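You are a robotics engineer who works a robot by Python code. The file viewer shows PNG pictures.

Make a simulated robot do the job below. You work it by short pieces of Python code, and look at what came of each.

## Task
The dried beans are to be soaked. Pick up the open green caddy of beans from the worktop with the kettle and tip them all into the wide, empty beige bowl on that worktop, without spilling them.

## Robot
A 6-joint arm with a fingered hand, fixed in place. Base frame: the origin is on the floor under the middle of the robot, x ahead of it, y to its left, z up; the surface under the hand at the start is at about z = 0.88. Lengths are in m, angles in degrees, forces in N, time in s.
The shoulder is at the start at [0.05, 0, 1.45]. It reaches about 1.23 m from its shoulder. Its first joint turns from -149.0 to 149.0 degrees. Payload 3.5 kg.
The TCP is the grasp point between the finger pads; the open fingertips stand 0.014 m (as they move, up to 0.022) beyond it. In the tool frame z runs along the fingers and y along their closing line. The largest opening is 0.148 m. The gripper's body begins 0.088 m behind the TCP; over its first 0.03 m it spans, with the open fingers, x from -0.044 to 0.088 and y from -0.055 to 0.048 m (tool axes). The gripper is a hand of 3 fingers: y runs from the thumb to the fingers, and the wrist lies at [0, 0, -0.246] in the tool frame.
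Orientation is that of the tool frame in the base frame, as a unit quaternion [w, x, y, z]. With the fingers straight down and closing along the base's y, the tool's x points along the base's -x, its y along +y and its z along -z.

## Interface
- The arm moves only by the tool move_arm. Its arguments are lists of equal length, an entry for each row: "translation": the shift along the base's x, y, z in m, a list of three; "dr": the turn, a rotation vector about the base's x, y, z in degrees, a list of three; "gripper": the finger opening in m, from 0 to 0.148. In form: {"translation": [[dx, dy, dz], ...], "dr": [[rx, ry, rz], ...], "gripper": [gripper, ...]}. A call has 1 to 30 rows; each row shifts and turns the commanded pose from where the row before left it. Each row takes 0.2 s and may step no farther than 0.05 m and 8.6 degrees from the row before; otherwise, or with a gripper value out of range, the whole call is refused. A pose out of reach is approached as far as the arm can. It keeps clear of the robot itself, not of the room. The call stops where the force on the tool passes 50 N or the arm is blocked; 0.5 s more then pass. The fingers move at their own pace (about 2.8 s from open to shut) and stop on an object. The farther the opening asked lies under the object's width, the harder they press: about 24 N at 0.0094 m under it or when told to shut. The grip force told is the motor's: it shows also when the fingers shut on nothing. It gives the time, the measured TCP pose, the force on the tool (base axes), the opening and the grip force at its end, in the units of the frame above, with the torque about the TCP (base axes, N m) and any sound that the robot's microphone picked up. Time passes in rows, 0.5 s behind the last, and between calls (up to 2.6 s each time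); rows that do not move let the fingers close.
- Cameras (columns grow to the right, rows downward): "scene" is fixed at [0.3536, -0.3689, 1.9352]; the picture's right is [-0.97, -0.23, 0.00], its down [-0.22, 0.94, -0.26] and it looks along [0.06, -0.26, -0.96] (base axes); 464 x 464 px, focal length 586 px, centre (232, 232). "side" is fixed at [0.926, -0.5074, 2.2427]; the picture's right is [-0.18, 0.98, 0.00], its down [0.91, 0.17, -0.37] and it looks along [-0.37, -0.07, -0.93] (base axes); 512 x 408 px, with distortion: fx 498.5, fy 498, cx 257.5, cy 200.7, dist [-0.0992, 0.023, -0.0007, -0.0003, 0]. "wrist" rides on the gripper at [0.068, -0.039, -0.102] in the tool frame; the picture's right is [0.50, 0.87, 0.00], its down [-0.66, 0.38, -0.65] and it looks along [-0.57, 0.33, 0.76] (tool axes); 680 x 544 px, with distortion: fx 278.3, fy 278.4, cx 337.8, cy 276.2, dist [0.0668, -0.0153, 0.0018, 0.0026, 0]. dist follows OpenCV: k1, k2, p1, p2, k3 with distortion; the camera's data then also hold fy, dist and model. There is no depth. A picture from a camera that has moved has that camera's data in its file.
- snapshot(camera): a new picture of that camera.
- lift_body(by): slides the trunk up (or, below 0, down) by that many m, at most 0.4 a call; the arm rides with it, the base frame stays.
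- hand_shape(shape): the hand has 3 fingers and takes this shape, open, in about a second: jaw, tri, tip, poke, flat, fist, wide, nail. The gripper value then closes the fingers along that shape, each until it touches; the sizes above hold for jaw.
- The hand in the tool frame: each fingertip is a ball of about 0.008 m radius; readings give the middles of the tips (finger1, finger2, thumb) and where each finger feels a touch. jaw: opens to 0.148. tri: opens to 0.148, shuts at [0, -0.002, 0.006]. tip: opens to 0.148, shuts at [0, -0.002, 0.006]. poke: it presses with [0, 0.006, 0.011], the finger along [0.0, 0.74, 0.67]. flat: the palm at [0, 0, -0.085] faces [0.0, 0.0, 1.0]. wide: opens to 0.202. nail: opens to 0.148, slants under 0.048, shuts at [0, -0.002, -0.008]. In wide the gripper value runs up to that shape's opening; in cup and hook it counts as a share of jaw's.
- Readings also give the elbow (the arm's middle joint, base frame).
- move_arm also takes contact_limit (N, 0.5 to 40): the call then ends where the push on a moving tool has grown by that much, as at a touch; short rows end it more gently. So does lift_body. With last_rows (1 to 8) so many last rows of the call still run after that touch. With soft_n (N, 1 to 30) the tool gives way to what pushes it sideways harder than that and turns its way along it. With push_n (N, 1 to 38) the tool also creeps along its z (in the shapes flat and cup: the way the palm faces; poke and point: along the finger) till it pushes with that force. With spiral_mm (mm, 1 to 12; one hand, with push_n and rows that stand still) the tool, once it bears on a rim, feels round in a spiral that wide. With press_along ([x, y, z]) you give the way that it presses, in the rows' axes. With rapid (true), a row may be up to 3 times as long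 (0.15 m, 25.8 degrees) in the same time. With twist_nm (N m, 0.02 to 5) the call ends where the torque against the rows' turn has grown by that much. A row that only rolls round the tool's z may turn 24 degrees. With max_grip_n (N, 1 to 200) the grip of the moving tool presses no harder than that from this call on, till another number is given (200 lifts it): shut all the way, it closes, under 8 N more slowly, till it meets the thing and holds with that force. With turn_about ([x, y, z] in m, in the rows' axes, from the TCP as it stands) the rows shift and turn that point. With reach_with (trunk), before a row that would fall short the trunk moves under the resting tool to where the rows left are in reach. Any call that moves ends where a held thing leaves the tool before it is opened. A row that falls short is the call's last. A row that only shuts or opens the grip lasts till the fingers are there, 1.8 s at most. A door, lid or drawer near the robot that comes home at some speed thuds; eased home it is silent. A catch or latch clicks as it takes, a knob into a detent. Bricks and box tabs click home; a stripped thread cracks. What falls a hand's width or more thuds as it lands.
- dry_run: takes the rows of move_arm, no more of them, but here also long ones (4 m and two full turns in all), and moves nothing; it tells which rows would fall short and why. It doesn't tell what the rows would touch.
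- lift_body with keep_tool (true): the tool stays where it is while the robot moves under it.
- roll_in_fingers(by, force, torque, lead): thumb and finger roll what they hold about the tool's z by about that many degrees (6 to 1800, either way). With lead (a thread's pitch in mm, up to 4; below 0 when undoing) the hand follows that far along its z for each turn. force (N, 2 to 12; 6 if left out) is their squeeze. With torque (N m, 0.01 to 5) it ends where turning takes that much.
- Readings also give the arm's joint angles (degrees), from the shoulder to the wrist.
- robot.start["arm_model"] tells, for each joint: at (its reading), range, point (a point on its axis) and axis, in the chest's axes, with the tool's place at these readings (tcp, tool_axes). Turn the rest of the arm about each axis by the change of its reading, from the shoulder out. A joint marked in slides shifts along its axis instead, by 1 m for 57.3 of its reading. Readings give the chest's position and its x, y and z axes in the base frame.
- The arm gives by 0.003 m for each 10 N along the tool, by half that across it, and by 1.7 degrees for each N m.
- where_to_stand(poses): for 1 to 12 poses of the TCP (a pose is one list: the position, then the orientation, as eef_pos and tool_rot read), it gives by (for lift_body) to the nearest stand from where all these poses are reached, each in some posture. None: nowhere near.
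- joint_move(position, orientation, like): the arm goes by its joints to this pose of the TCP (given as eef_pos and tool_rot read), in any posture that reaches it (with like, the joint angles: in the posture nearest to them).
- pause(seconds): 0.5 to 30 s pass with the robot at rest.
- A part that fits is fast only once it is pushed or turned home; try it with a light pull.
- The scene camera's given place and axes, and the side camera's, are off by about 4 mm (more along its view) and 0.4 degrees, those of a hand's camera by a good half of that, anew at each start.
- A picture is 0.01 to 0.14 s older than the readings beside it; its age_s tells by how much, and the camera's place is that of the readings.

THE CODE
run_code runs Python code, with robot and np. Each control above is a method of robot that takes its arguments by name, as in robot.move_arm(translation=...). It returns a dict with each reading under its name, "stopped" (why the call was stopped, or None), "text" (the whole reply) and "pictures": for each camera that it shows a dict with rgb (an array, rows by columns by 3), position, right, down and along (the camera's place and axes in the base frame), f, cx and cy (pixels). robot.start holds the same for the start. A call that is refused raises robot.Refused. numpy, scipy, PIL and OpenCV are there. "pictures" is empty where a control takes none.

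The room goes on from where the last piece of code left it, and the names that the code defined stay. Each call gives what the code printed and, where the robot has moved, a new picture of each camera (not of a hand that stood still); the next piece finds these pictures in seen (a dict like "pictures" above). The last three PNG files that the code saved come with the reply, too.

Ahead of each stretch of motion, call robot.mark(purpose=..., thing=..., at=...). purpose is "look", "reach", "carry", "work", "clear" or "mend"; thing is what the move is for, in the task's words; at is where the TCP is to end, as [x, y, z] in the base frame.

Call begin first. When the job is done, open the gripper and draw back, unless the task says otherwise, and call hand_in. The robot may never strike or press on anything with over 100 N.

Request:
begin()

```text
The code runs in /workdir/runs/start0.
t: 0.0
eef_pos: [0.21, -0.6025, 1.2033]
tool_rot: [0.0, 0.0, 1.0, 0.0]
ft_force: [-0.9, 0.2, -0.6]
moment: [0.03, 0.01, -0.02]
finger_gap: 0.1481
gripper_force: 0.1
shape: jaw
fingertips: [[0.071, 0.042, 0.0058], [-0.0712, 0.041, 0.0059], [0.0009, -0.0815, 0.0058]]
joint angles: [75.2, 0.0, 5.0, 5.5, 0.0, -90.0, -165.2]
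elbow: [0.1833, -0.5104, 1.4508]
trunk travel left (down, up): [-0.965, 0.005]
chest position: [-0.0014, 0.0004, 1.45]
chest axes: [[1.0, 0.0004, 0.0], [-0.0004, 1.0, 0.0001], [0.0, -0.0001, 1.0]]
at 0 s; pictures: scene, wrist, side
```

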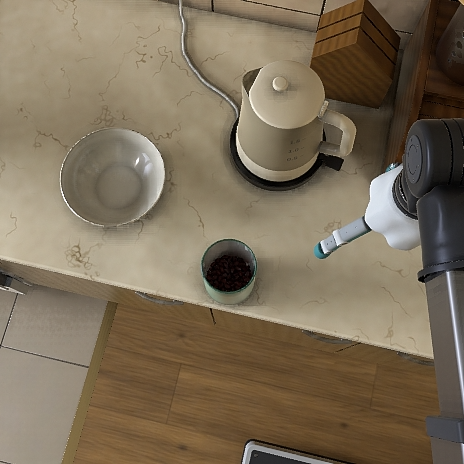

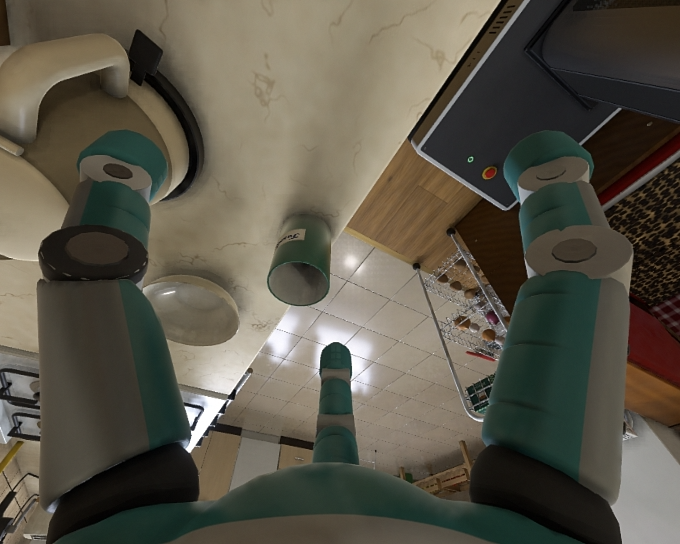

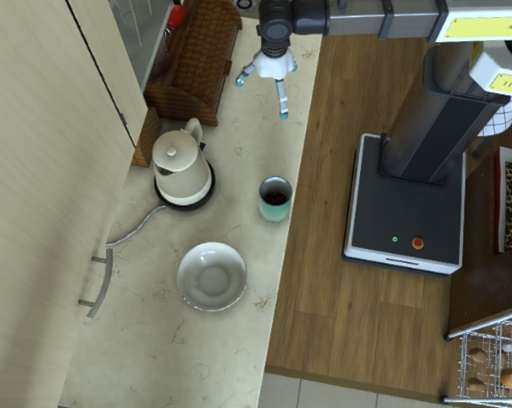

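```python
import numpy as np, cv2, json
from PIL import Image
S=robot.start
print(S.keys())
for k,v in S.items():
    if k not in('pictures','text'): print(k,v)
P=S['pictures']
for n,p in P.items():
    print(n,{k:v for k,v in p.items() if k!='rgb'})
def up(p,name,box=None,s=3):
    im=Image.fromarray(p['rgb'])
    if box: im=im.crop(box)
    im=im.resize((im.width*s,im.height*s),Image.BICUBIC); im.save(name)
up(P['scene'],'a.png',(30,30,400,330),3)
up(P['side'],'b.png',(130,100,330,330),5)
up(P['wrist'],'c.png',(120,180,380,380),4)
```

```text
dict_keys(['stopped', 'text', 't', 'eef_pos', 'tool_rot', 'ft_force', 'moment', 'finger_gap', 'gripper_force', 'shape', 'fingertips', 'joint angles', 'elbow', 'trunk travel left (down, up)', 'chest position', 'chest axes', 'pictures', 'arm_model'])
stopped None
t 0.0
eef_pos [0.21, -0.6025, 1.2033]
tool_rot [0.0, 0.0, 1.0, 0.0]
ft_force [-0.9, 0.2, -0.6]
moment [0.03, 0.01, -0.02]
finger_gap 0.1481
gripper_force 0.1
shape jaw
fingertips [[0.071, 0.042, 0.0058], [-0.0712, 0.041, 0.0059], [0.0009, -0.0815, 0.0058]]
joint angles [75.2, 0.0, 5.0, 5.5, 0.0, -90.0, -165.2]
elbow [0.1833, -0.5104, 1.4508]
trunk travel left (down, up) [-0.965, 0.005]
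chest position [-0.0014, 0.0004, 1.45]
chest axes [[1.0, 0.0004, 0.0], [-0.0004, 1.0, 0.0001], [0.0, -0.0001, 1.0]]
arm_model {'at': [75.21, 0.0, 5.02, 5.46, 0.0, -90.0, -165.23], 'range': [[-147.0, 147.0], [0.0, 0.0], [0.0, 16.0], [0.0, 16.0], [-164.0, 164.0], [-115.0, 115.0], [-172.0, 172.0]], 'point': [[0.05, 0.0001, -0.1099], [0.05, 0.0001, 0.0001], [0.1541, -0.394, 0.0001], [0.1835, -0.5055, 0.0001], [0.1835, -0.5055, 0.0001], [0.209, -0.6022, 0.0001], [0.209, -0.6022, -0.0649]], 'axis': [[0.0, -0.0001, -1.0], [0.0, 0.0, 0.0], [0.2552, -0.9669, 0.0001], [0.2552, -0.9669, 0.0001], [0.2552, -0.9669, 0.0001], [-0.9669, -0.2552, 0.0001], [-0.0001, 0.0, -1.0]], 'slides': [False, False, True, True, False, False, False], 'tcp': [0.209, -0.6022, -0.2456], 'tool_axes': [[-1.0, -0.0003, 0.0001], [-0.0003, 1.0, 0.0], [-0.0001, 0.0, -1.0]]}
scene {'position': array([ 0.3536, -0.3689,  1.9352]), 'right': array([-0.9725, -0.2329,  0.    ]), 'down': array([-0.2247,  0.9381, -0.2635]), 'along': array([ 0.0614, -0.2563, -0.9646]), 'f': 586.3, 'cx': 232.0, 'cy': 232.0, 'age_s': 0.051}
wrist {'position': array([ 0.1408, -0.6421,  1.3056]), 'right': array([-4.986e-01,  8.669e-01,  3.000e-04]), 'down': array([0.6567, 0.3775, 0.6527]), 'along': array([ 0.5656,  0.3257, -0.7575]), 'f': 278.3, 'cx': 337.8, 'cy': 276.2, 'fy': 278.4, 'dist': array([ 0.0668, -0.0153,  0.0018,  0.0026,  0.    ]), 'model': 'radial', 'age_s': 0.042}
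side {'position': array([ 0.926 , -0.5074,  2.2427]), 'right': array([-0.1843,  0.9829,  0.    ]), 'down': array([ 0.9118,  0.171 , -0.3734]), 'along': array([-0.367 , -0.0688, -0.9277]), 'f': 498.5, 'cx': 257.5, 'cy': 200.7, 'fy': 498.0, 'dist': array([-0.0992,  0.023 , -0.0007, -0.0003,  0.    ]), 'model': 'radial', 'age_s': 0.097}
at 0 s; pictures: a.png, b.png, c.png
```

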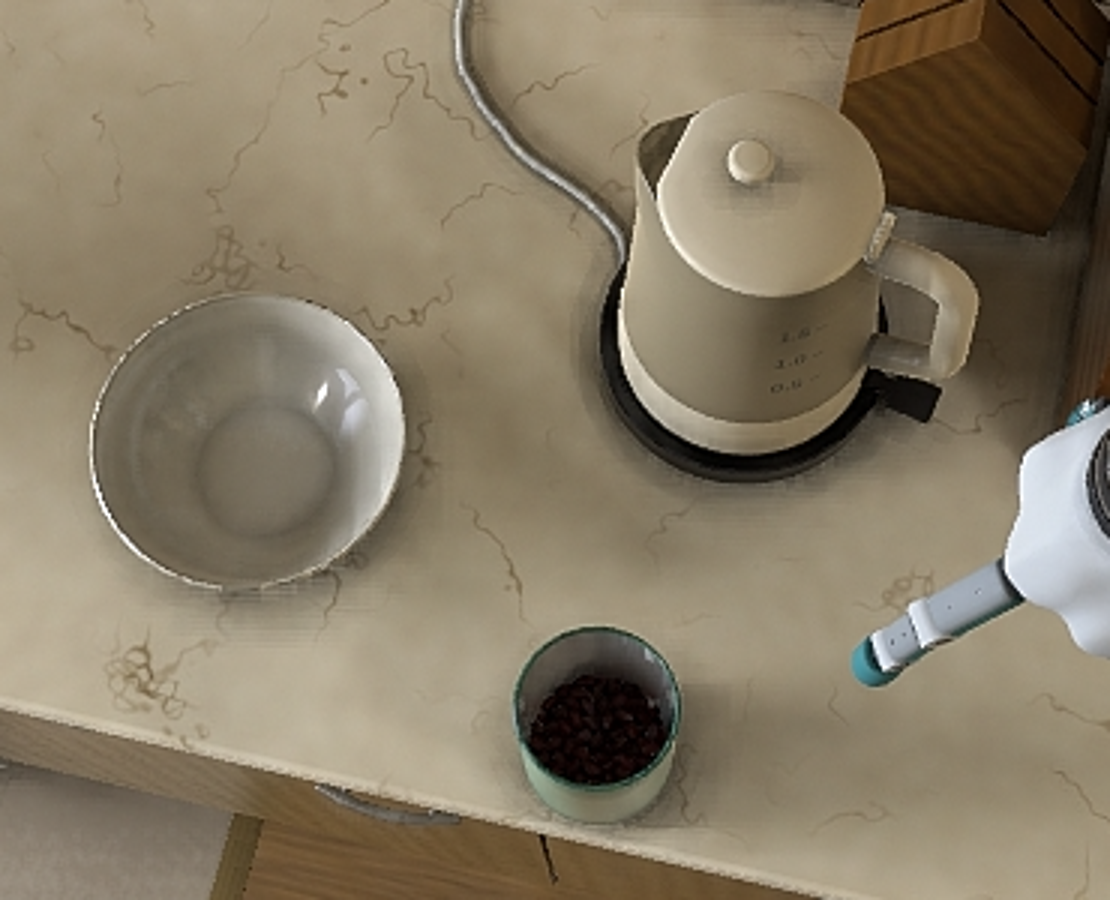

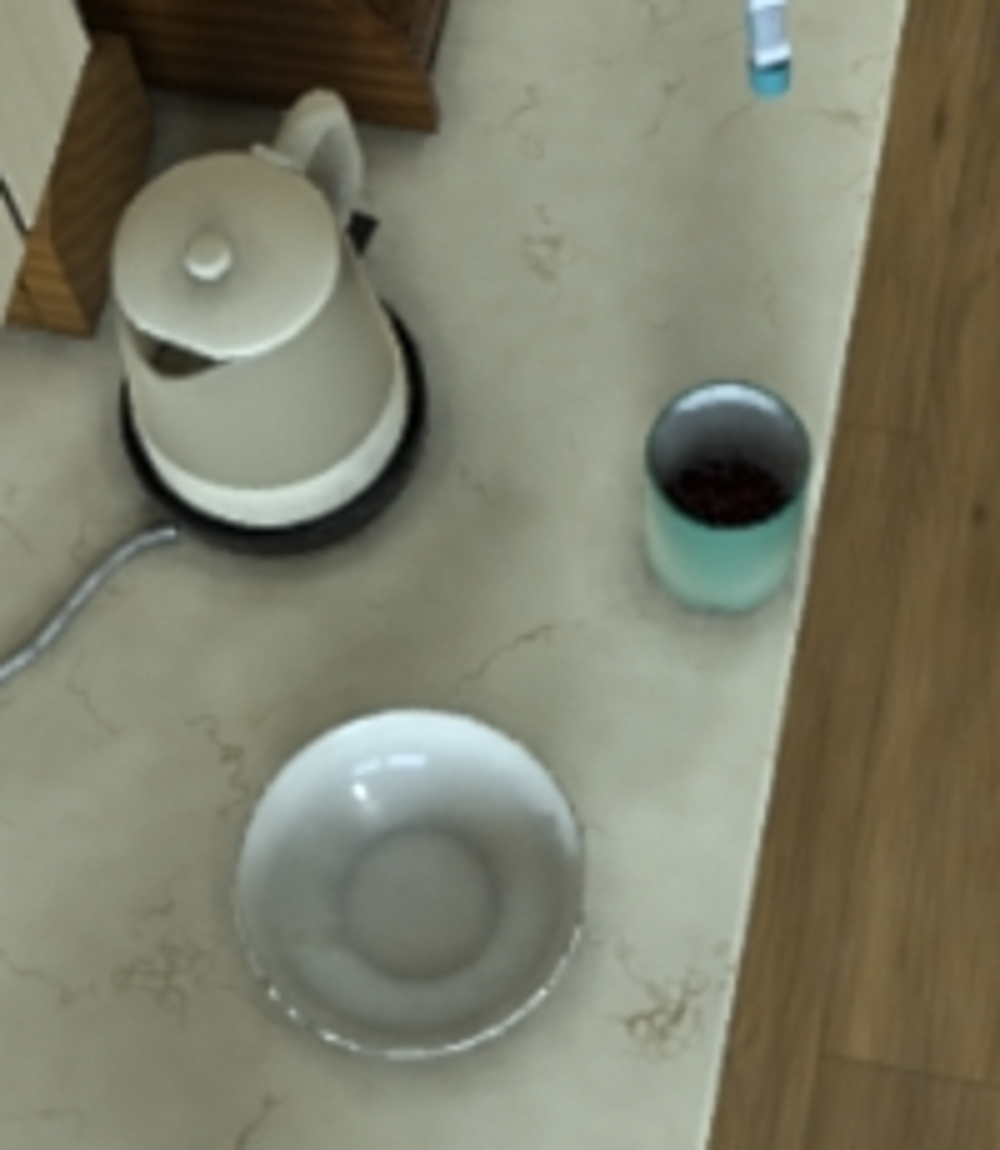

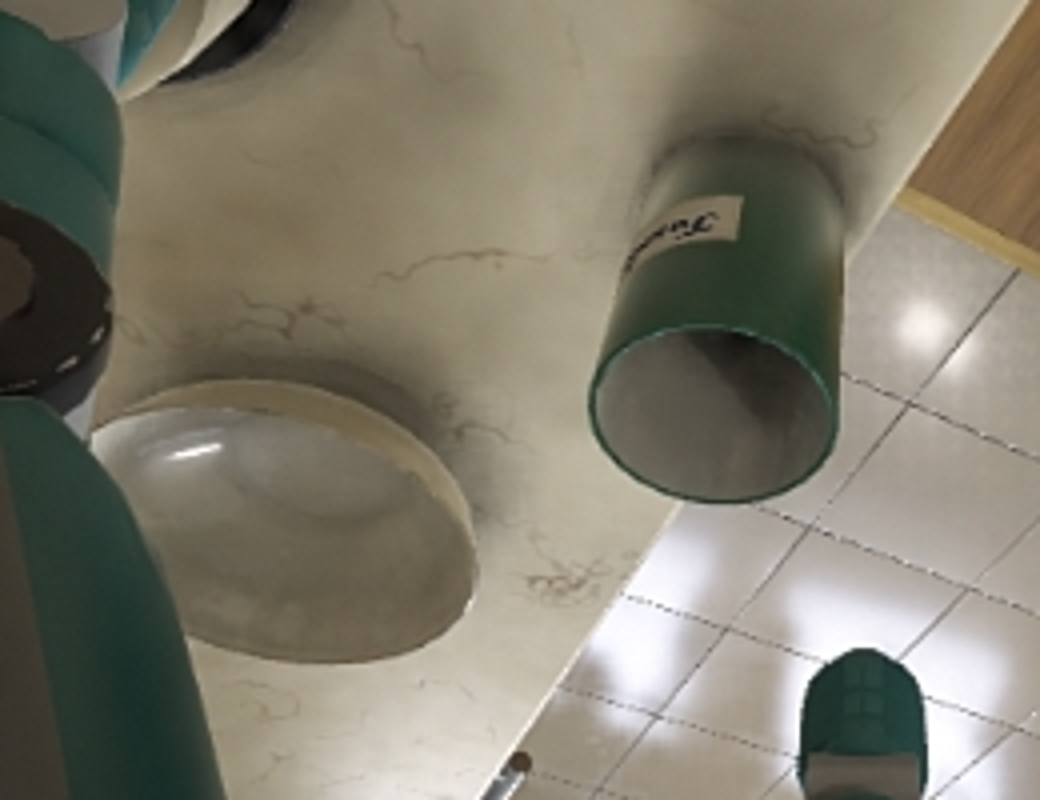

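```python
from scipy.optimize import least_squares
from scipy.spatial.transform import Rotation as Rot
def cam(p):
    R=np.array([p['right'],p['down'],p['along']],float)
    K=np.array([[p['f'],0,p['cx']],[0,p.get('fy',p['f']),p['cy']],[0,0,1]],float)
    return R,np.array(p['position'],float),K,np.array(p.get('dist',np.zeros(5)),float)
def proj(p,X):
    R,c,K,d=cam(p); X=np.atleast_2d(X).astype(float)
    Y=(X-c)@R.T
    return cv2.projectPoints(Y,np.zeros(3),np.zeros(3),K,d)[0][:,0]
def ray(p,uv):
    R,c,K,d=cam(p)
    n=cv2.undistortPointsIter(np.array(uv,float).reshape(-1,1,2),K,d,None,None,(3,100,1e-9))[:,0]
    v=np.c_[n,np.ones(len(n))]@R
    return c,v/np.linalg.norm(v,axis=1)[:,None]
def onz(p,uv,z):
    c,v=ray(p,uv); return c+v*((z-c[2])/v[:,2])[:,None]
def tri(lst):
    A=np.zeros((3,3));b=np.zeros(3)
    for p,uv in lst:
        c,v=ray(p,[uv]);v=v[0];M=np.eye(3)-np.outer(v,v);A+=M;b+=M@c
    return np.linalg.solve(A,b)
def un(pts,o,s): return (np.array(pts,float)+0.5)/s-0.5+np.array(o)
def fitc(obs,x0):
    def res(x):
        r=[]
        for p,uv in obs:
            X=onz(p,uv,x[2]); r+=list(np.hypot(X[:,0]-x[0],X[:,1]-x[1])-x[3])
        return np.array(r)
    o=least_squares(res,x0); return o.x,np.round(o.fun,4)
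sc=lambda q:un(q,(30,30),3); sd=lambda q:un(q,(130,100),5); wr=lambda q:un(q,(120,180),4)
cad=[(P['scene'],sc([(514,708),(683,708),(598,626),(598,789)])),(P['side'],sd([(647,455),(810,455),(728,380),(728,528)])),(P['wrist'],wr([(589,405),(838,420),(712,325),(722,503)]))]
print(fitc(cad,[.4,-.55,1,.04])); print(fitc(cad[:2],[.4,-.55,1,.04]))
bw=[(P['scene'],sc([(90,450),(406,430),(250,293),(245,590)])),(P['side'],sd([(236,890),(585,880),(415,710),(410,1058)])),(P['wrist'],wr([(477,570),(320,663),(200,407),(400,460)]))]
print(fitc(bw,[.6,-.65,.95,.09]));print(fitc(bw[:2],[.6,-.65,.95,.09]))
# table marks
print(tri([(P['scene'],sc((140,675))),(P['side'],sd((665,1020))),(P['wrist'],wr((565,582)))]))
print(tri([(P['scene'],sc((512,585))),(P['side'],sd((535,632))),(P['wrist'],wr((490,255)))]))
print('kettle knob',tri([(P['scene'],sc((750,160))),(P['side'],sd((208,258)))]))
print('edge',onz(P['scene'],sc([(0,705),(860,897)]),.88),onz(P['side'],sd([(905,0),(705,1148)]),.88))
print('caddy base',onz(P['scene'],sc([(598,822)]),.88),onz(P['side'],sd([(722,612)]),.88),onz(P['wrist'],wr([(745,137)]),.88))
```

```text
(array([ 0.40195565, -0.55791143,  1.01314832,  0.04390743]), array([ 0.0029, -0.0002,  0.0023, -0.001 , -0.001 ,  0.0006,  0.0001,
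       -0.0015, -0.001 ,  0.0011, -0.0005, -0.0017]))
(array([ 0.40366125, -0.55737742,  1.01985533,  0.04388732]), array([ 0.0007,  0.0013,  0.0007, -0.    , -0.0007, -0.    , -0.0012,
       -0.0007]))
(array([ 0.64758366, -0.68464881,  0.94114413,  0.09421294]), array([ 0.0041, -0.0027,  0.0026, -0.0006, -0.0022, -0.0002,  0.0029,
       -0.0019, -0.0006, -0.0021, -0.0014,  0.0021]))
(array([ 0.64770836, -0.68205056,  0.95292982,  0.09345916]), array([ 0.0006,  0.0001,  0.0001,  0.001 , -0.0008, -0.0018,  0.0006,
        0.0002]))
[ 0.68547864 -0.539696    0.87965782]
[ 0.47830189 -0.65065344  0.88082828]
kettle knob [ 0.38991528 -0.83129223  1.12412521]
edge [[ 0.76789993 -0.50214452  0.88      ]
 [ 0.23266366 -0.5103516   0.88      ]] [[ 0.0094603  -0.50491103  0.88      ]
 [ 0.74661856 -0.50516906  0.88      ]]
caddy base [[ 0.39478906 -0.51756581  0.88      ]] [[ 0.44356688 -0.54918577  0.88      ]] [[ 0.3650829  -0.57516704  0.88      ]]
at 0 s; pictures: none, as the robot has not moved
```

```python
up(P['side'],'a.png',(215,0,345,130),8)
up(P['scene'],'b.png',(300,110,464,290),6)
def TR(r): 
    q=r['tool_rot']; return np.array(r['eef_pos'],float),Rot.from_quat([q[1],q[2],q[3],q[0]]).as_matrix()
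p0,R0=TR(S)
def onplane_tool(p,uv,az,off,p0,R0):
    c,v=ray(p,uv); c=R0.T@(c-p0); v=v@R0
    e=np.array([np.cos(np.radians(az)),np.sin(np.radians(az)),0]); n=np.array([-e[1],e[0],0])
    t=(off-c@n)/(v@n); X=c+v*t[:,None]; return np.c_[X@e,X[:,2]]
for off in(-0.008,-0.011,-0.013): print(off,onplane_tool(P['wrist'],[(551,174),(574,250),(540,490),(485,440),(620,500),(520,285),(628,285),(548,131),(505,165),(594,165)],30,off,p0,R0).round(4).tolist())
for off in(0.011,): print(off,onplane_tool(P['wrist'],[(117,170),(97,248),(130,490)],-90,off,p0,R0).round(4).tolist())
print(proj(P['wrist'],p0+np.array(S['fingertips'])@R0.T))
print(proj(P['side'],p0+np.array(S['fingertips'])@R0.T))
print(proj(P['scene'],p0+np.array(S['fingertips'])@R0.T))
im=cv2.resize(P['wrist']['rgb'],None,fx=2,fy=2,interpolation=cv2.INTER_CUBIC); Image.fromarray((255*(im/255.)**0.7).astype(np.uint8)).save('c.png')
```

```text
-0.008 [[0.0786, -0.0165], [0.0676, -0.0478], [0.0397, -0.0898], [0.0349, -0.0824], [0.0483, -0.0916], [0.0544, -0.0526], [0.0692, -0.0606], [0.0897, 0.008], [0.0729, -0.0001], [0.0865, -0.0209]]
-0.011 [[0.0767, -0.0207], [0.0662, -0.0505], [0.0397, -0.0904], [0.0352, -0.0834], [0.0479, -0.0921], [0.0537, -0.055], [0.0678, -0.0626], [0.0873, 0.0026], [0.0713, -0.0051], [0.0843, -0.0249]]
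-0.013 [[0.0755, -0.0235], [0.0653, -0.0523], [0.0397, -0.0908], [0.0353, -0.0841], [0.0476, -0.0924], [0.0532, -0.0567], [0.0668, -0.064], [0.0857, -0.001], [0.0702, -0.0085], [0.0827, -0.0276]]
0.011 [[0.0792, -0.0199], [0.0674, -0.0502], [0.0403, -0.0906]]
[[530.39658464 166.59514805]
 [337.61122164 353.87060635]
 [149.54723212 165.18881244]]
[[293.90143122  68.88741631]
 [284.46468588 115.80768643]
 [240.97751468  83.8442941 ]]
[[430.688401   281.30666084]
 [321.32090277 255.24782871]
 [392.07849068 180.55783816]]
at 0 s; pictures: a.png, b.png, c.png
```

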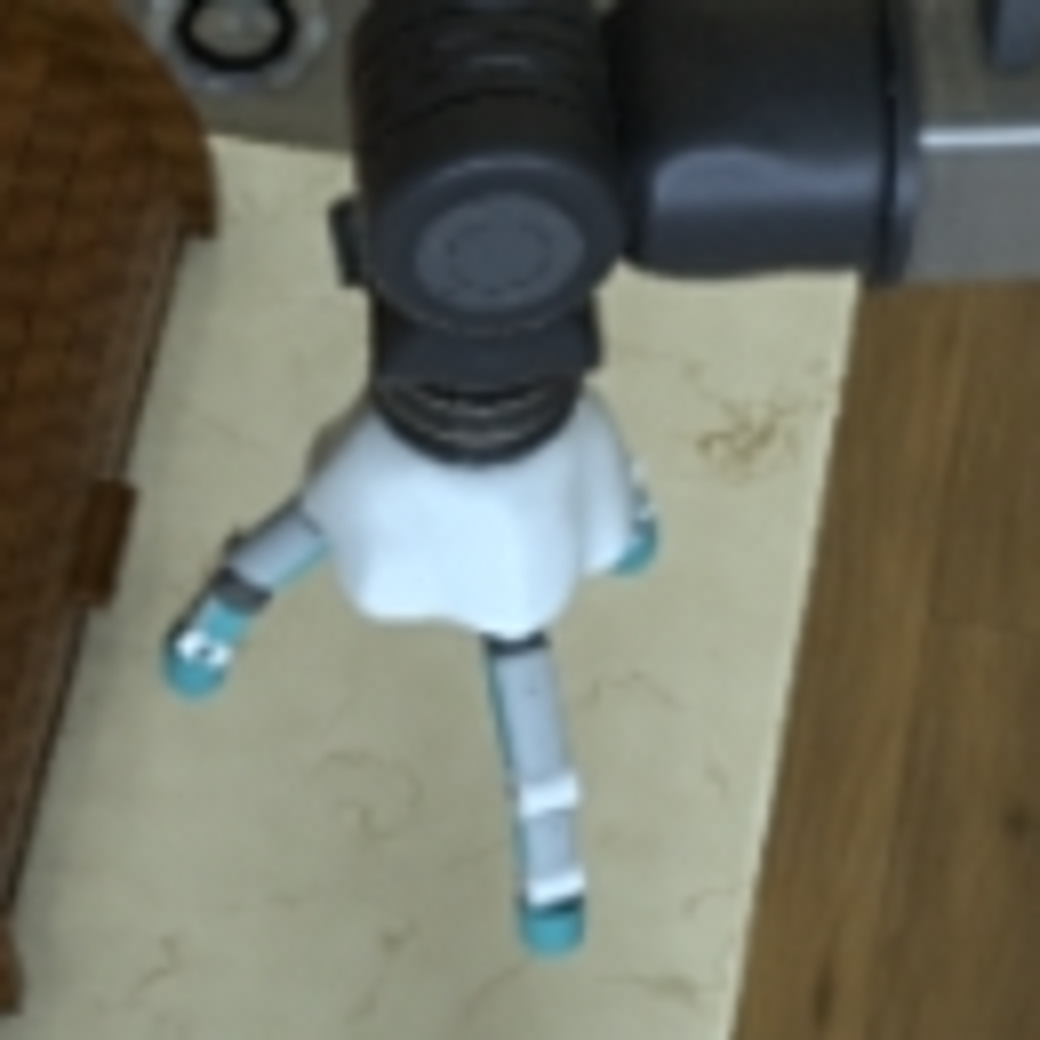

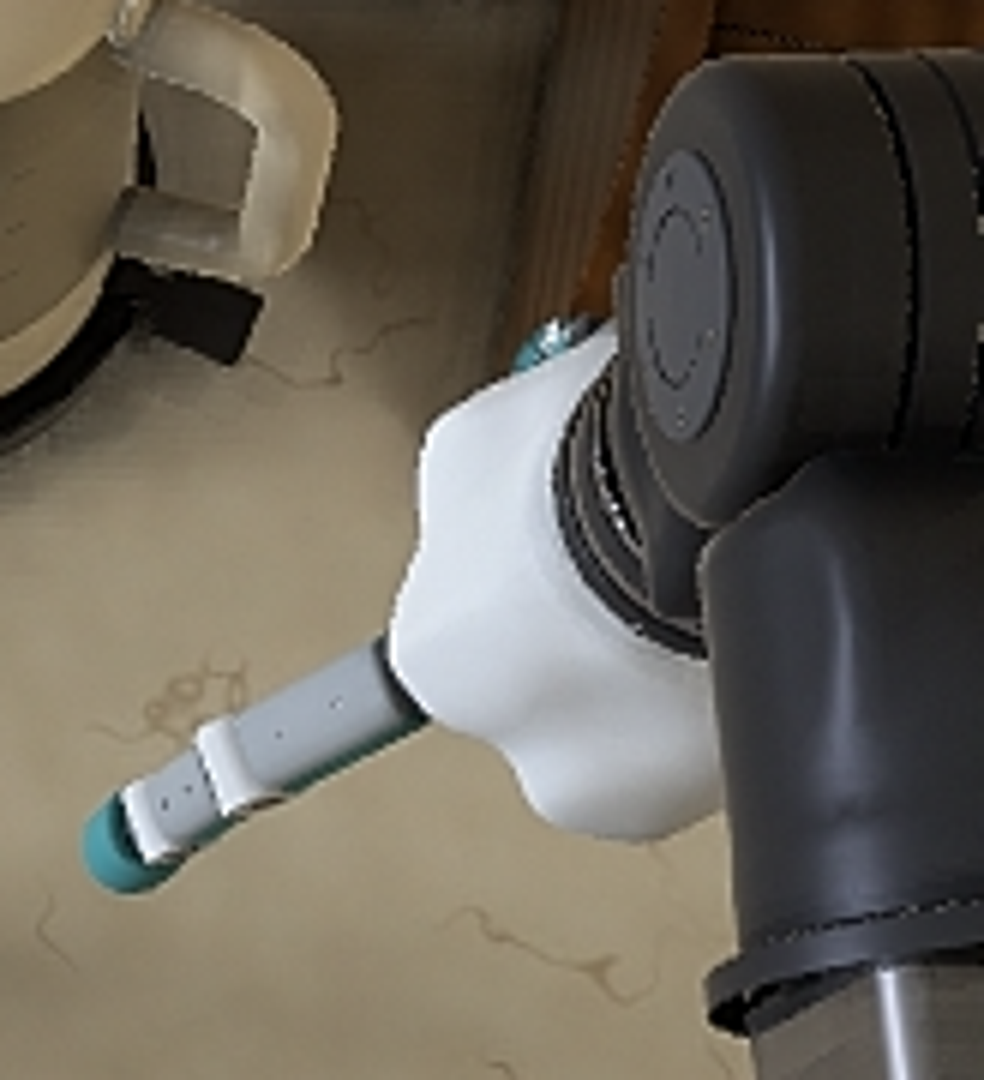

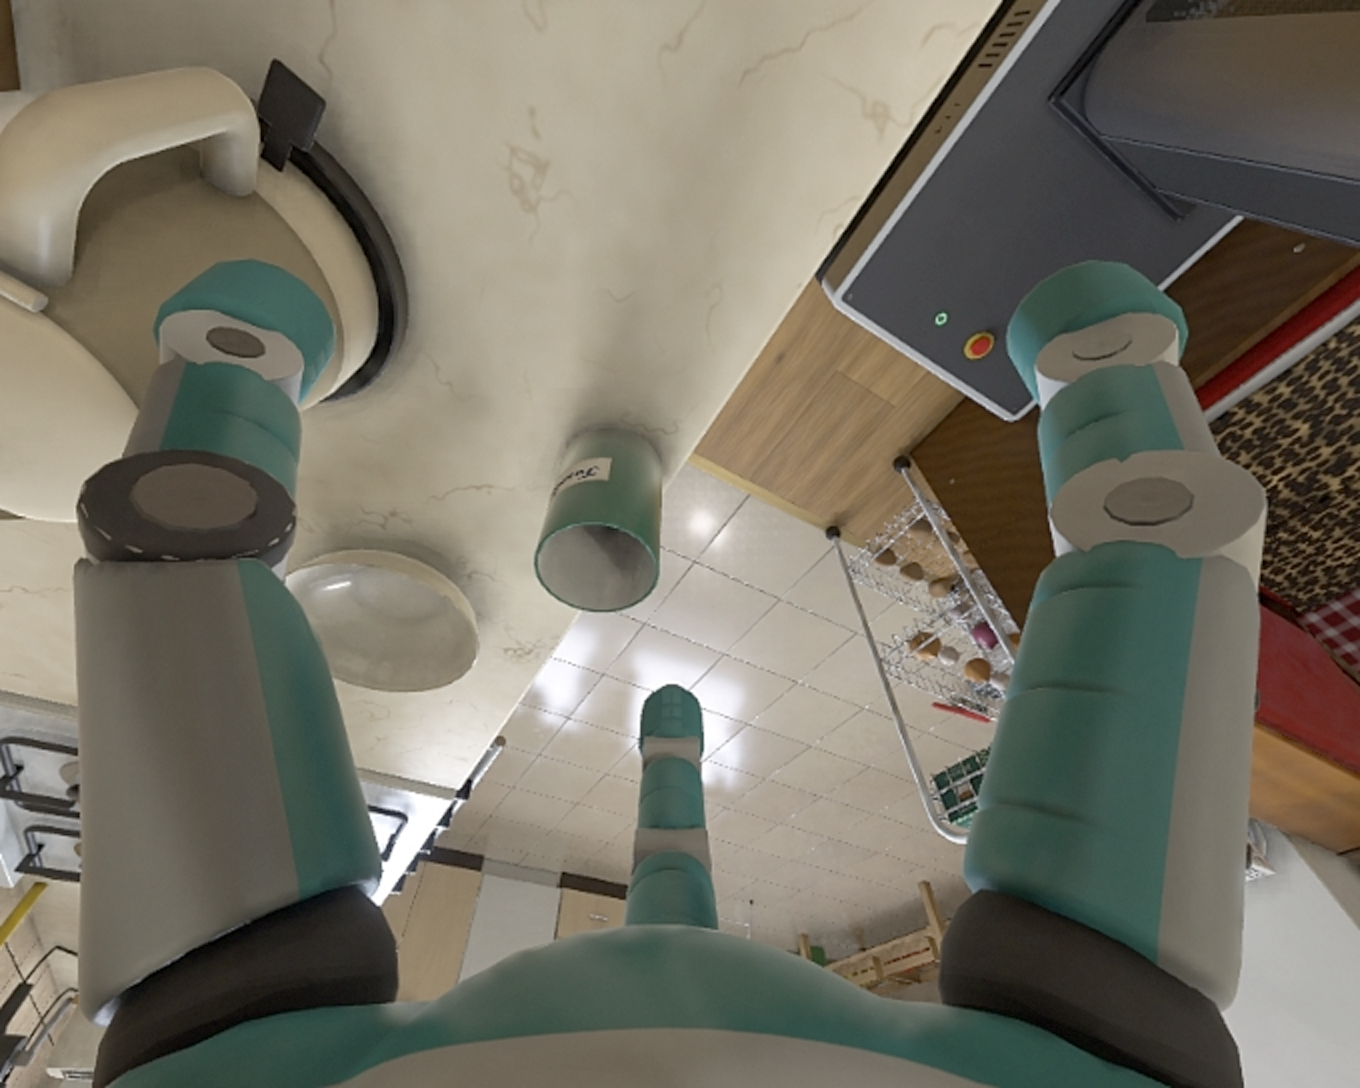

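```python
def Rtool(psi,al,roll=0):
    z=np.array([np.cos(np.radians(psi))*np.cos(np.radians(al)),np.sin(np.radians(psi))*np.cos(np.radians(al)),-np.sin(np.radians(al))])
    y=np.cross(z,[0,0,1]);y/=np.linalg.norm(y);x=np.cross(y,z)
    return np.c_[x,y,z]@Rot.from_euler('z',roll,degrees=True).as_matrix()
def quat(R):
    q=Rot.from_matrix(R).as_quat(); return [float(q[3]),float(q[0]),float(q[1]),float(q[2])]
AM=S['arm_model']
def fk(q,zt=1.45):
    p=np.array(AM['tcp']);R=np.array(AM['tool_axes']).T
    for i in reversed(range(7)):
        d=q[i]-AM['at'][i];a=np.array(AM['axis'][i]);o=np.array(AM['point'][i])
        if np.linalg.norm(a)<.5: continue
        a=a/np.linalg.norm(a)
        if AM['slides'][i]: p=p+a*d/57.3
        else:
            Q=Rot.from_rotvec(a*np.radians(d)).as_matrix();p=o+Q@(p-o);R=Q@R
    return p+np.array([-0.0014,0.0004,zt]),R
def ik(p,R,x0=(75,3,60,-60,0,1.0)):
    def f(x):
        pp,RR=fk([x[0],0,x[1],x[1],x[2],x[3],x[4]],x[5])
        return np.r_[pp-p,Rot.from_matrix(RR@R.T).as_rotvec()*.3]
    return least_squares(f,x0).x
C=np.array([0.402,-0.558,0.88]);B=np.array([0.648,-0.683,0.946])
Rg=Rtool(-20,5)
pg=C+[0,0,.087]+0.024*Rg[:,1]+0.007*Rg[:,2]
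ppre=pg-0.09*Rg[:,2]
print(pg,ppre,ik(pg,Rg),ik(ppre,Rg))
for ro in(0,90,130): print(ik(np.array([.677,-.603,1.01]),Rtool(-20,5,ro),(50,5,70,-30,ro,1)))
print(robot.dry_run(translation=[[0,0,-.05]]*4,dr=[[0,0,0]]*4,gripper=[.148]*4)['text'])
print(robot.where_to_stand(poses=[list(map(float,ppre))+quat(Rg),list(map(float,pg))+quat(Rg),[.677,-.603,1.01]+quat(Rtool(-20,5,130)),[.677,-.603,1.05]+quat(Rtool(-20,5,0))])['text'])
print('cap',tri([(P['scene'],un((683,292),(300,110),6)),(P['side'],un((498,252),(215,0),8))]))
print('breadbox',onz(P['side'],[(217,126),(241,30)],.88))
print('kettle base',onz(P['side'],sd([(428,400),(280,553),(120,410)]),.895), onz(P['scene'],sc([(745,482),(600,340),(920,400)]),.895))
print('handle',tri([(P['scene'],sc((960,285))),(P['side'],sd((320,100)))]))
```

```text
[ 0.40034433 -0.58293765  0.96638991] [ 0.31609382 -0.55227297  0.97423393] [ 76.31025361   2.12873076  83.99945486 -56.45359702   3.33364753
   0.98773916] [ 85.43243428   0.87431531  84.50726013 -65.53015214   2.2896147
   0.99558635]
[ 52.53179116   6.15584539  80.7609235  -32.87026506   7.7901322
   1.0313471 ]
[ 52.5331979    6.15608573  80.76127171 -32.87165449  97.78971711
   1.03132909]
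[ 52.53293365   6.15599612  80.76120655 -32.8713942  137.78979487
   1.03131752]
would fall short: row 1, 2, 3, 4 (row 1: the arm can't take that pose from this posture; short by 0.049 m and 0.0 degrees; the last pose is in reach with the trunk moved by -0.2 m; with reach_with the robot looks for a place from which the rows are in reach)
fingertips at the last pose, as now bent (base frame): [[0.138, -0.561, 0.998], [0.28, -0.561, 0.998], [0.209, -0.684, 0.998]]
by: None
cap [ 0.24583017 -0.5969695   1.45499772]
breadbox [[ 0.16127496 -0.7803459   0.88      ]
 [-0.22936325 -0.78210498  0.88      ]]
kettle base [[ 0.34958863 -0.74315701  0.895     ]
 [ 0.46046538 -0.80665151  0.895     ]
 [ 0.38959841 -0.92219816  0.895     ]] [[ 0.35477479 -0.74417086  0.895     ]
 [ 0.46540469 -0.81640851  0.895     ]
 [ 0.2586549  -0.8236555   0.895     ]]
handle [ 0.26870092 -0.80638233  1.08762964]
at 0 s; pictures: scene, wrist, side
```

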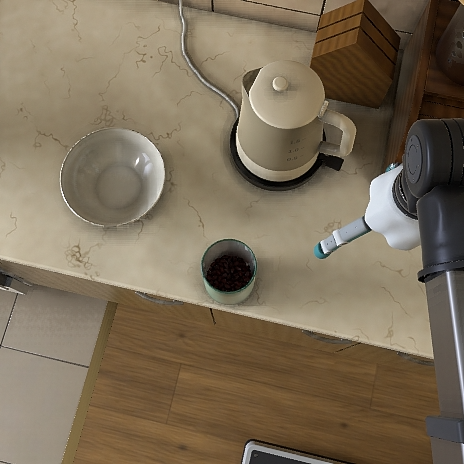

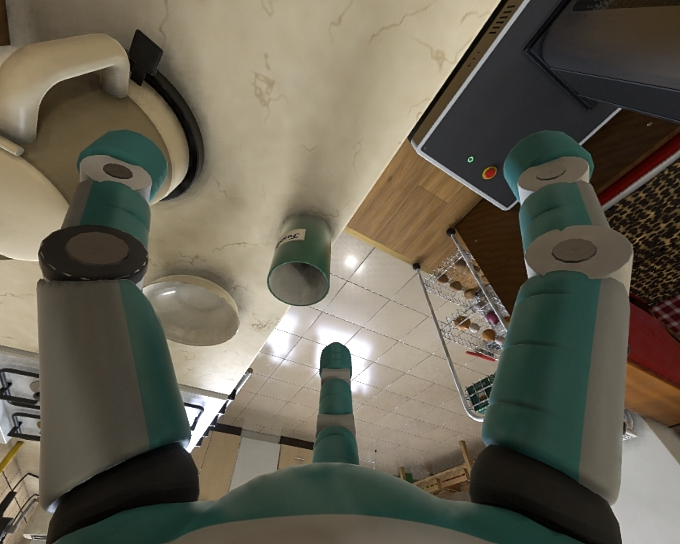

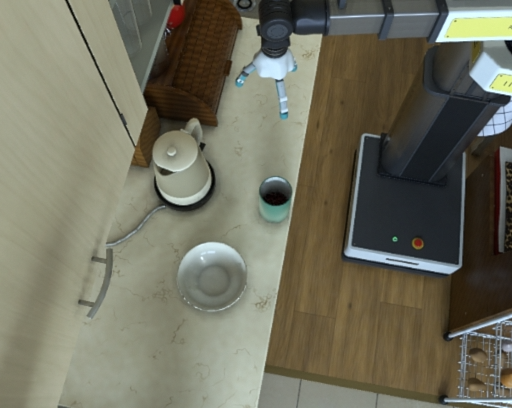

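```python
L=0.246
def rows(p,R,poses):
    T=[];D=[]
    for pp,RR in poses:
        T.append([float(v) for v in pp-p]);D.append([float(v) for v in np.degrees(Rot.from_matrix(RR@R.T).as_rotvec())]);p,R=pp,RR
    return T,D
def ease(n,a=.2):
    t=(np.arange(n)+.5)/n;v=np.minimum(1,np.minimum(t,1-t)/a);return np.cumsum(v)/v.sum()
Rg=Rtool(-20,0)
pg=C+[0,0,.087]+0.022*Rg[:,1]+0.007*Rg[:,2]
ppre=pg-0.09*Rg[:,2]
x1=ik(ppre,Rg);q1=np.array([x1[0],0,x1[1],x1[1],x1[2],x1[3],x1[4]]);q0=np.array(AM['at'])
w0=p0-L*R0[:,2];w1=ppre-L*Rg[:,2];w1[2]=w0[2]
poses=[]
for s in ease(30,.15):
    _,R=fk(q0+(q1-q0)*s);poses.append((w0+(w1-w0)*s+L*R[:,2],R))
T,D=rows(p0,R0,poses)
print(q1,np.linalg.norm(T,axis=1).max(),np.linalg.norm(D,axis=1).max());print(np.array([p for p,_ in poses])[::3].round(3))
print(robot.dry_run(translation=T,dr=D,gripper=[.148]*30)['text'])
print(robot.dry_run(translation=[[0,0,-.005]]*4,dr=[[0,0,0]]*4,gripper=[.148]*4)['text'])
```

```text
[ 8.54702702e+01  0.00000000e+00  8.07287215e-01  8.07287215e-01
  9.00018181e+01 -6.54678127e+01  8.49740014e-03] 0.014805239069003153 8.603700525786973
[[ 0.211 -0.602  1.203]
 [ 0.229 -0.594  1.205]
 [ 0.26  -0.58   1.215]
 [ 0.288 -0.57   1.233]
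 [ 0.312 -0.561  1.258]
 [ 0.329 -0.556  1.291]
 [ 0.338 -0.552  1.328]
 [ 0.34  -0.55   1.368]
 [ 0.332 -0.55   1.411]
 [ 0.319 -0.55   1.443]]
every row is in reach
fingertips at the last pose, as now bent (base frame): [[0.307, -0.59, 1.521], [0.307, -0.591, 1.379], [0.349, -0.475, 1.45]]
would fall short: row 1, 2, 3, 4 (row 1: the arm can't take that pose from this posture; short by 0.005 m and 0.0 degrees; no clear posture reaches the last pose from here; with reach_with the robot looks for a place from which the rows are in reach)
fingertips at the last pose, as now bent (base frame): [[0.138, -0.561, 1.178], [0.28, -0.561, 1.178], [0.209, -0.684, 1.178]]
at 0 s; pictures: scene, wrist, side
```

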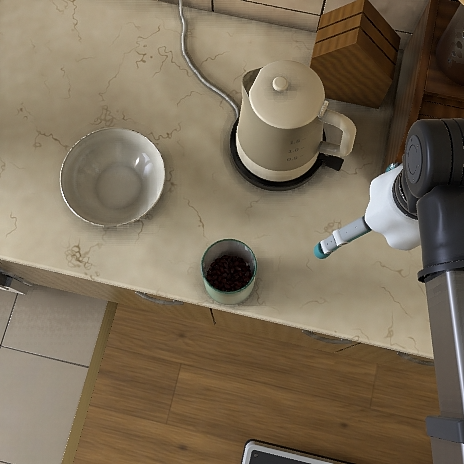

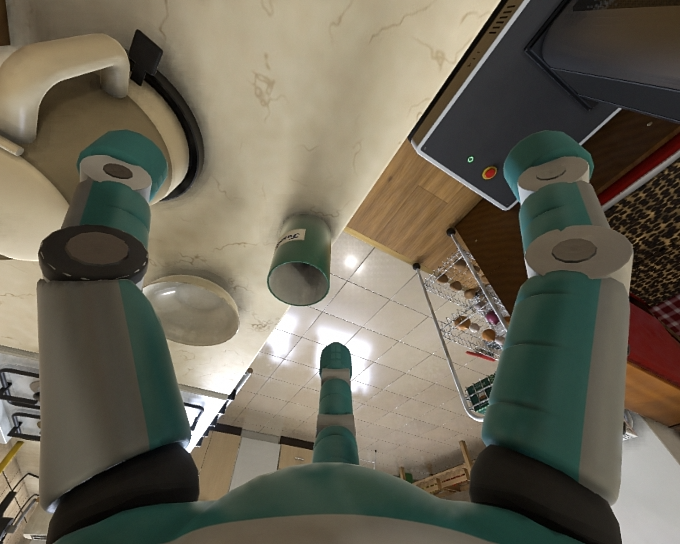

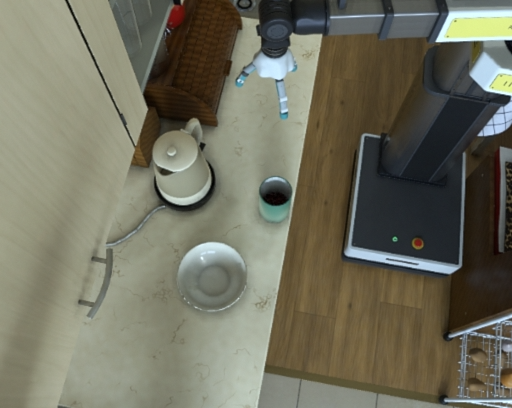

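```python
poses=[]
for s in ease(30,.11):
    _,R=fk(q0+(q1-q0)*s);poses.append((w0+(w1-w0)*s+L*R[:,2],R))
T,D=rows(p0,R0,poses)
robot.mark(purpose="reach",thing="green caddy of beans",at=[float(v) for v in pg])
r=robot.move_arm(translation=T,dr=D,gripper=[.148]*30);print(r['text']);r1=r
if r['stopped'] is None and np.linalg.norm(TR(r)[0]-poses[-1][0])<.01:
    r=robot.lift_body(by=-0.4);print(r['text'])
```

```text
t: 6.5
eef_pos: [0.3148, -0.5496, 1.4512]
tool_rot: [0.122, 0.698, -0.122, 0.695]
ft_force: [-0.8, 0.1, 0.1]
moment: [0.02, 0.0, -0.01]
finger_gap: 0.1481
gripper_force: 0.1
shape: jaw
fingertips: [[0.071, 0.042, 0.0058], [-0.0712, 0.041, 0.0059], [0.0009, -0.0815, 0.0058]]
joint angles: [85.8, 0.0, 0.6, 1.0, 89.7, -65.9, 0.1]
elbow: [0.0793, -0.3661, 1.4512]
joints allow a turn about the tool's z of: [170.0, -170.0]
trunk travel left (down, up): [-0.965, 0.005]
chest position: [0.0, 0.0004, 1.4513]
chest axes: [[1.0, 0.0, 0.0], [0.0, 1.0, 0.0], [0.0, 0.0, 1.0]]
t: 11.3
eef_pos: [0.3149, -0.5501, 1.0497]
tool_rot: [0.121, 0.696, -0.123, 0.697]
ft_force: [0.1, 0.7, -0.6]
moment: [-0.02, -0.02, -0.02]
finger_gap: 0.1481
gripper_force: 0.1
shape: jaw
fingertips: [[0.071, 0.042, 0.0058], [-0.0712, 0.041, 0.0059], [0.0009, -0.0815, 0.0058]]
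joint angles: [85.8, 0.0, 0.6, 1.0, 90.1, -65.9, 0.1]
elbow: [0.0778, -0.3666, 1.0505]
trunk travel left (down, up): [-0.565, 0.405]
chest position: [-0.0009, -0.0, 1.0487]
chest axes: [[1.0, 0.0, 0.0], [0.0, 1.0, 0.0001], [0.0, -0.0001, 1.0]]
at 11 s; pictures: scene, wrist, side
```

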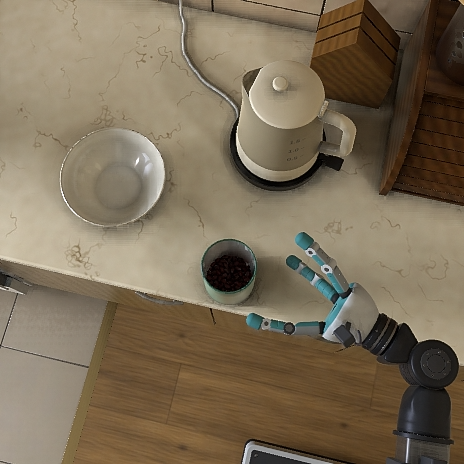

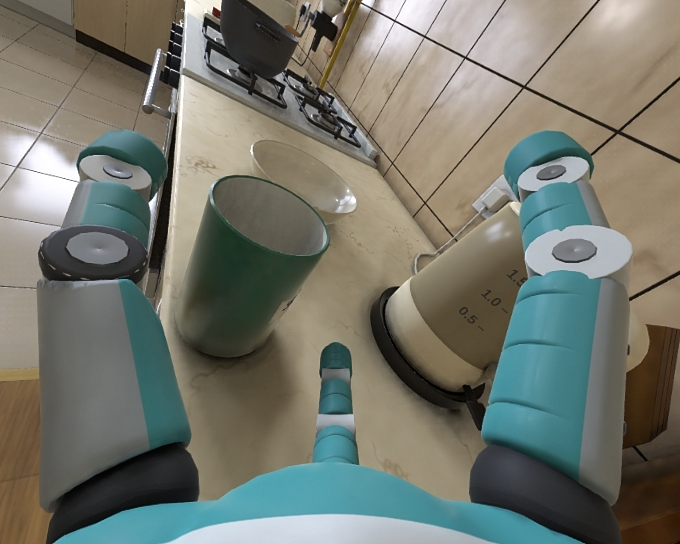

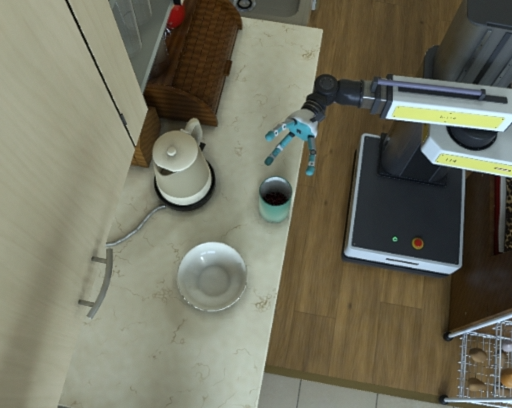

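```python
P2=dict(seen)
up(P2['wrist'],'a.png',(160,120,380,380),5)
up(P2['scene'],'b.png',(180,210,464,420),4)
pc,Rc=TR(r)
print(proj(P2['scene'],pc+np.array(r['fingertips'])@Rc.T),proj(P2['side'],pc+np.array(r['fingertips'])@Rc.T))
```

```text
[[300.57527436 243.3802905 ]
 [290.37961863 264.89331398]
 [252.12284346 321.50331489]] [[269.74964492 137.95262532]
 [269.01086678 162.87482739]
 [309.69359788 171.78962873]]
at 11 s; pictures: a.png, b.png
```

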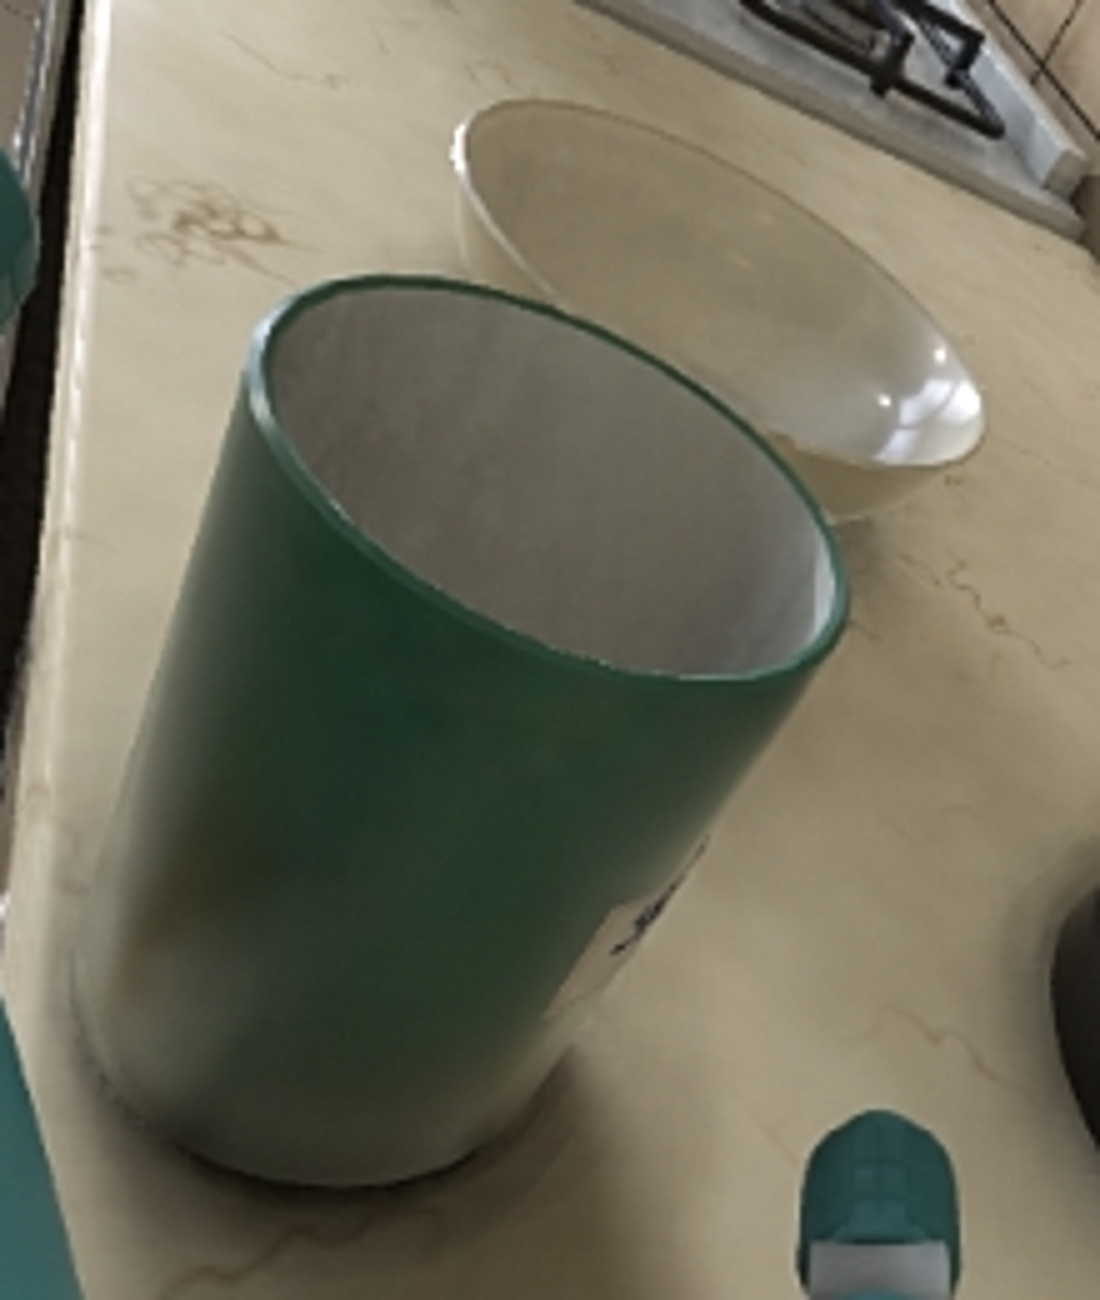

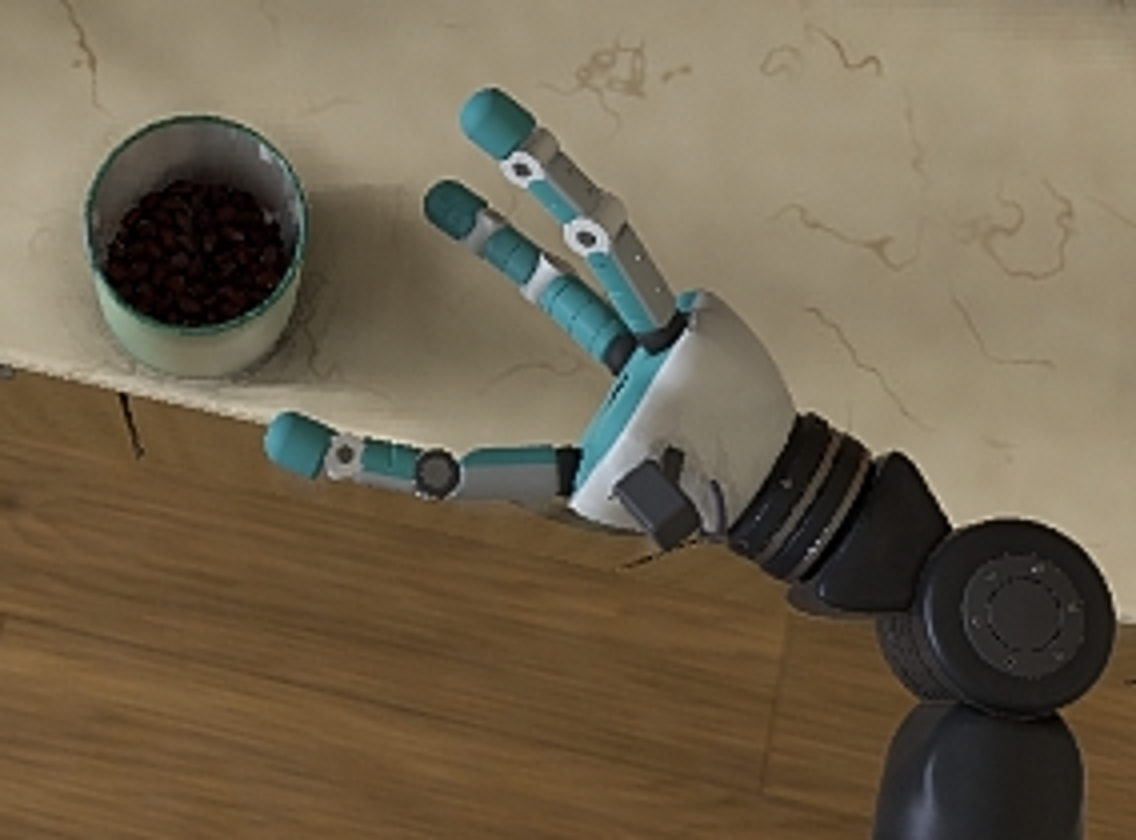

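```python
w2=lambda q:un(q,(160,120),5)
rim2=w2([(248,375),(275,310),(330,280),(400,274),(500,289),(600,326),(700,385),(790,465),(838,540),(850,600),(830,650)])
o2=(P2['wrist'],rim2)
print(fitc([o2,cad[2]],[.4,-.55,1,.04]));print(fitc([o2]+cad,[.4,-.55,1,.04]))
foot=w2([(75,990),(110,1085),(170,1140),(250,1175),(340,1187),(420,1177),(480,1148)])
for z in(.878,.88,.882):
    X=onz(P2['wrist'],foot,z);o=least_squares(lambda x:np.hypot(X[:,0]-x[0],X[:,1]-x[1])-x[2],[.4,-.55,.04]);print(z,o.x)
for z in(1.010,1.013,1.016,1.019):
    X=onz(P2['wrist'],rim2,z);o=least_squares(lambda x:np.hypot(X[:,0]-x[0],X[:,1]-x[1])-x[2],[.4,-.55,.04]);print(z,o.x,np.abs(o.fun).max())
b2=(P2['wrist'],w2([(450,155),(475,112),(530,99),(620,115),(750,175),(870,262),(950,350),(986,420),(960,458),(900,467),(490,235)]))
print(fitc([b2]+bw,[.65,-.68,.95,.09]))
print(tri([(P['scene'],sc((512,585))),(P['side'],sd((535,632))),(P['wrist'],wr((490,255))),(P2['wrist'],w2((995,620)))]))
print(tri([(P['wrist'],wr((490,255))),(P2['wrist'],w2((995,620)))]))
```

```text
(array([ 0.40689951, -0.55455599,  1.00739064,  0.0450865 ]), array([ 0.001 ,  0.0005,  0.0005,  0.0003,  0.0006,  0.0005,  0.0001,
       -0.0001, -0.0003, -0.    ,  0.0003,  0.0004, -0.0008, -0.0003,
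       -0.0027]))
(array([ 0.40305842, -0.55511102,  1.00988963,  0.04415741]), array([ 0.0032,  0.0024,  0.0021,  0.0013,  0.0007, -0.0002, -0.0015,
       -0.0023, -0.0026, -0.0021, -0.0013,  0.0012,  0.0015,  0.0053,
       -0.0043,  0.0014, -0.0018,  0.003 , -0.0046,  0.0016, -0.0012,
       -0.0011, -0.0008]))
0.878 [ 0.40475183 -0.55328605  0.04468645]
0.88 [ 0.40331805 -0.5526769   0.04431298]
0.882 [ 0.40188427 -0.55206774  0.0439395 ]
1.01 [ 0.40269266 -0.55239241  0.04439081] 0.00031519106933438484
1.013 [ 0.39795381 -0.55037958  0.04314969] 0.00030637890844750076
1.016 [ 0.39321497 -0.54836674  0.04190857] 0.0002975666028179197
1.019 [ 0.38847612 -0.54635391  0.04066744] 0.00028875413431211916
(array([ 0.64946096, -0.68118332,  0.93960314,  0.09429342]), array([ 0.0033,  0.0019,  0.0026,  0.0038,  0.0016, -0.0035, -0.0055,
       -0.0006, -0.0017, -0.0017,  0.0027,  0.0017, -0.0001,  0.0061,
       -0.0041,  0.0009, -0.0033,  0.0058, -0.0048, -0.0038, -0.003 ,
        0.0005,  0.0009]))
[ 0.46808024 -0.6550399   0.93471816]
[ 0.40014594 -0.64399032  0.99275708]
at 11 s; pictures: none, as the robot has not moved
```

```python
C=np.array([0.403,-0.553,0.88]);RC=.0443;HC=.13
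r=robot.lift_body(by=-0.081);print(r['text'])
P3={n:robot.snapshot(camera=n)['pictures'][n] for n in('wrist','scene')}
def circ(c,rad,z,n=60):
    t=np.linspace(0,2*np.pi,n);return np.c_[c[0]+rad*np.cos(t),c[1]+rad*np.sin(t),np.full(n,z)]
def overlay(p,curves,name,box,s):
    im=np.array(Image.fromarray(p['rgb']).crop(box).resize(((box[2]-box[0])*s,(box[3]-box[1])*s),Image.BICUBIC))
    for X in curves:
        for u in (proj(p,X)-box[:2]+.5)*s-.5: cv2.circle(im,(int(round(u[0])),int(round(u[1]))),1,(255,0,0),-1)
    Image.fromarray(im).save(name)
overlay(P3['wrist'],[circ(C,RC,1.01),circ(C,RC,.88),circ([.65,-.679],.094,.94)],'a.png',(130,60,420,380),4)
pc,Rc=TR(r);print(Rc.T@(C-pc))
```

```text
t: 12.8
eef_pos: [0.3159, -0.5507, 0.9692]
tool_rot: [0.121, 0.695, -0.124, 0.697]
ft_force: [-0.4, -0.3, 0.3]
moment: [0.03, -0.01, 0.04]
finger_gap: 0.1481
gripper_force: 0.0
shape: jaw
fingertips: [[0.071, 0.042, 0.0058], [-0.0712, 0.041, 0.0059], [0.0009, -0.0815, 0.0058]]
joint angles: [85.8, 0.0, 0.6, 1.0, 90.1, -65.9, 0.1]
elbow: [0.0783, -0.3665, 0.9679]
trunk travel left (down, up): [-0.484, 0.486]
chest position: [-0.0005, 0.0007, 0.9682]
chest axes: [[1.0, 0.0, 0.0], [0.0, 1.0, 0.0], [0.0, 0.0, 1.0]]
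[-0.08949721 -0.02715978  0.08246779]
at 13 s; pictures: scene, wrist, side, a.png
```

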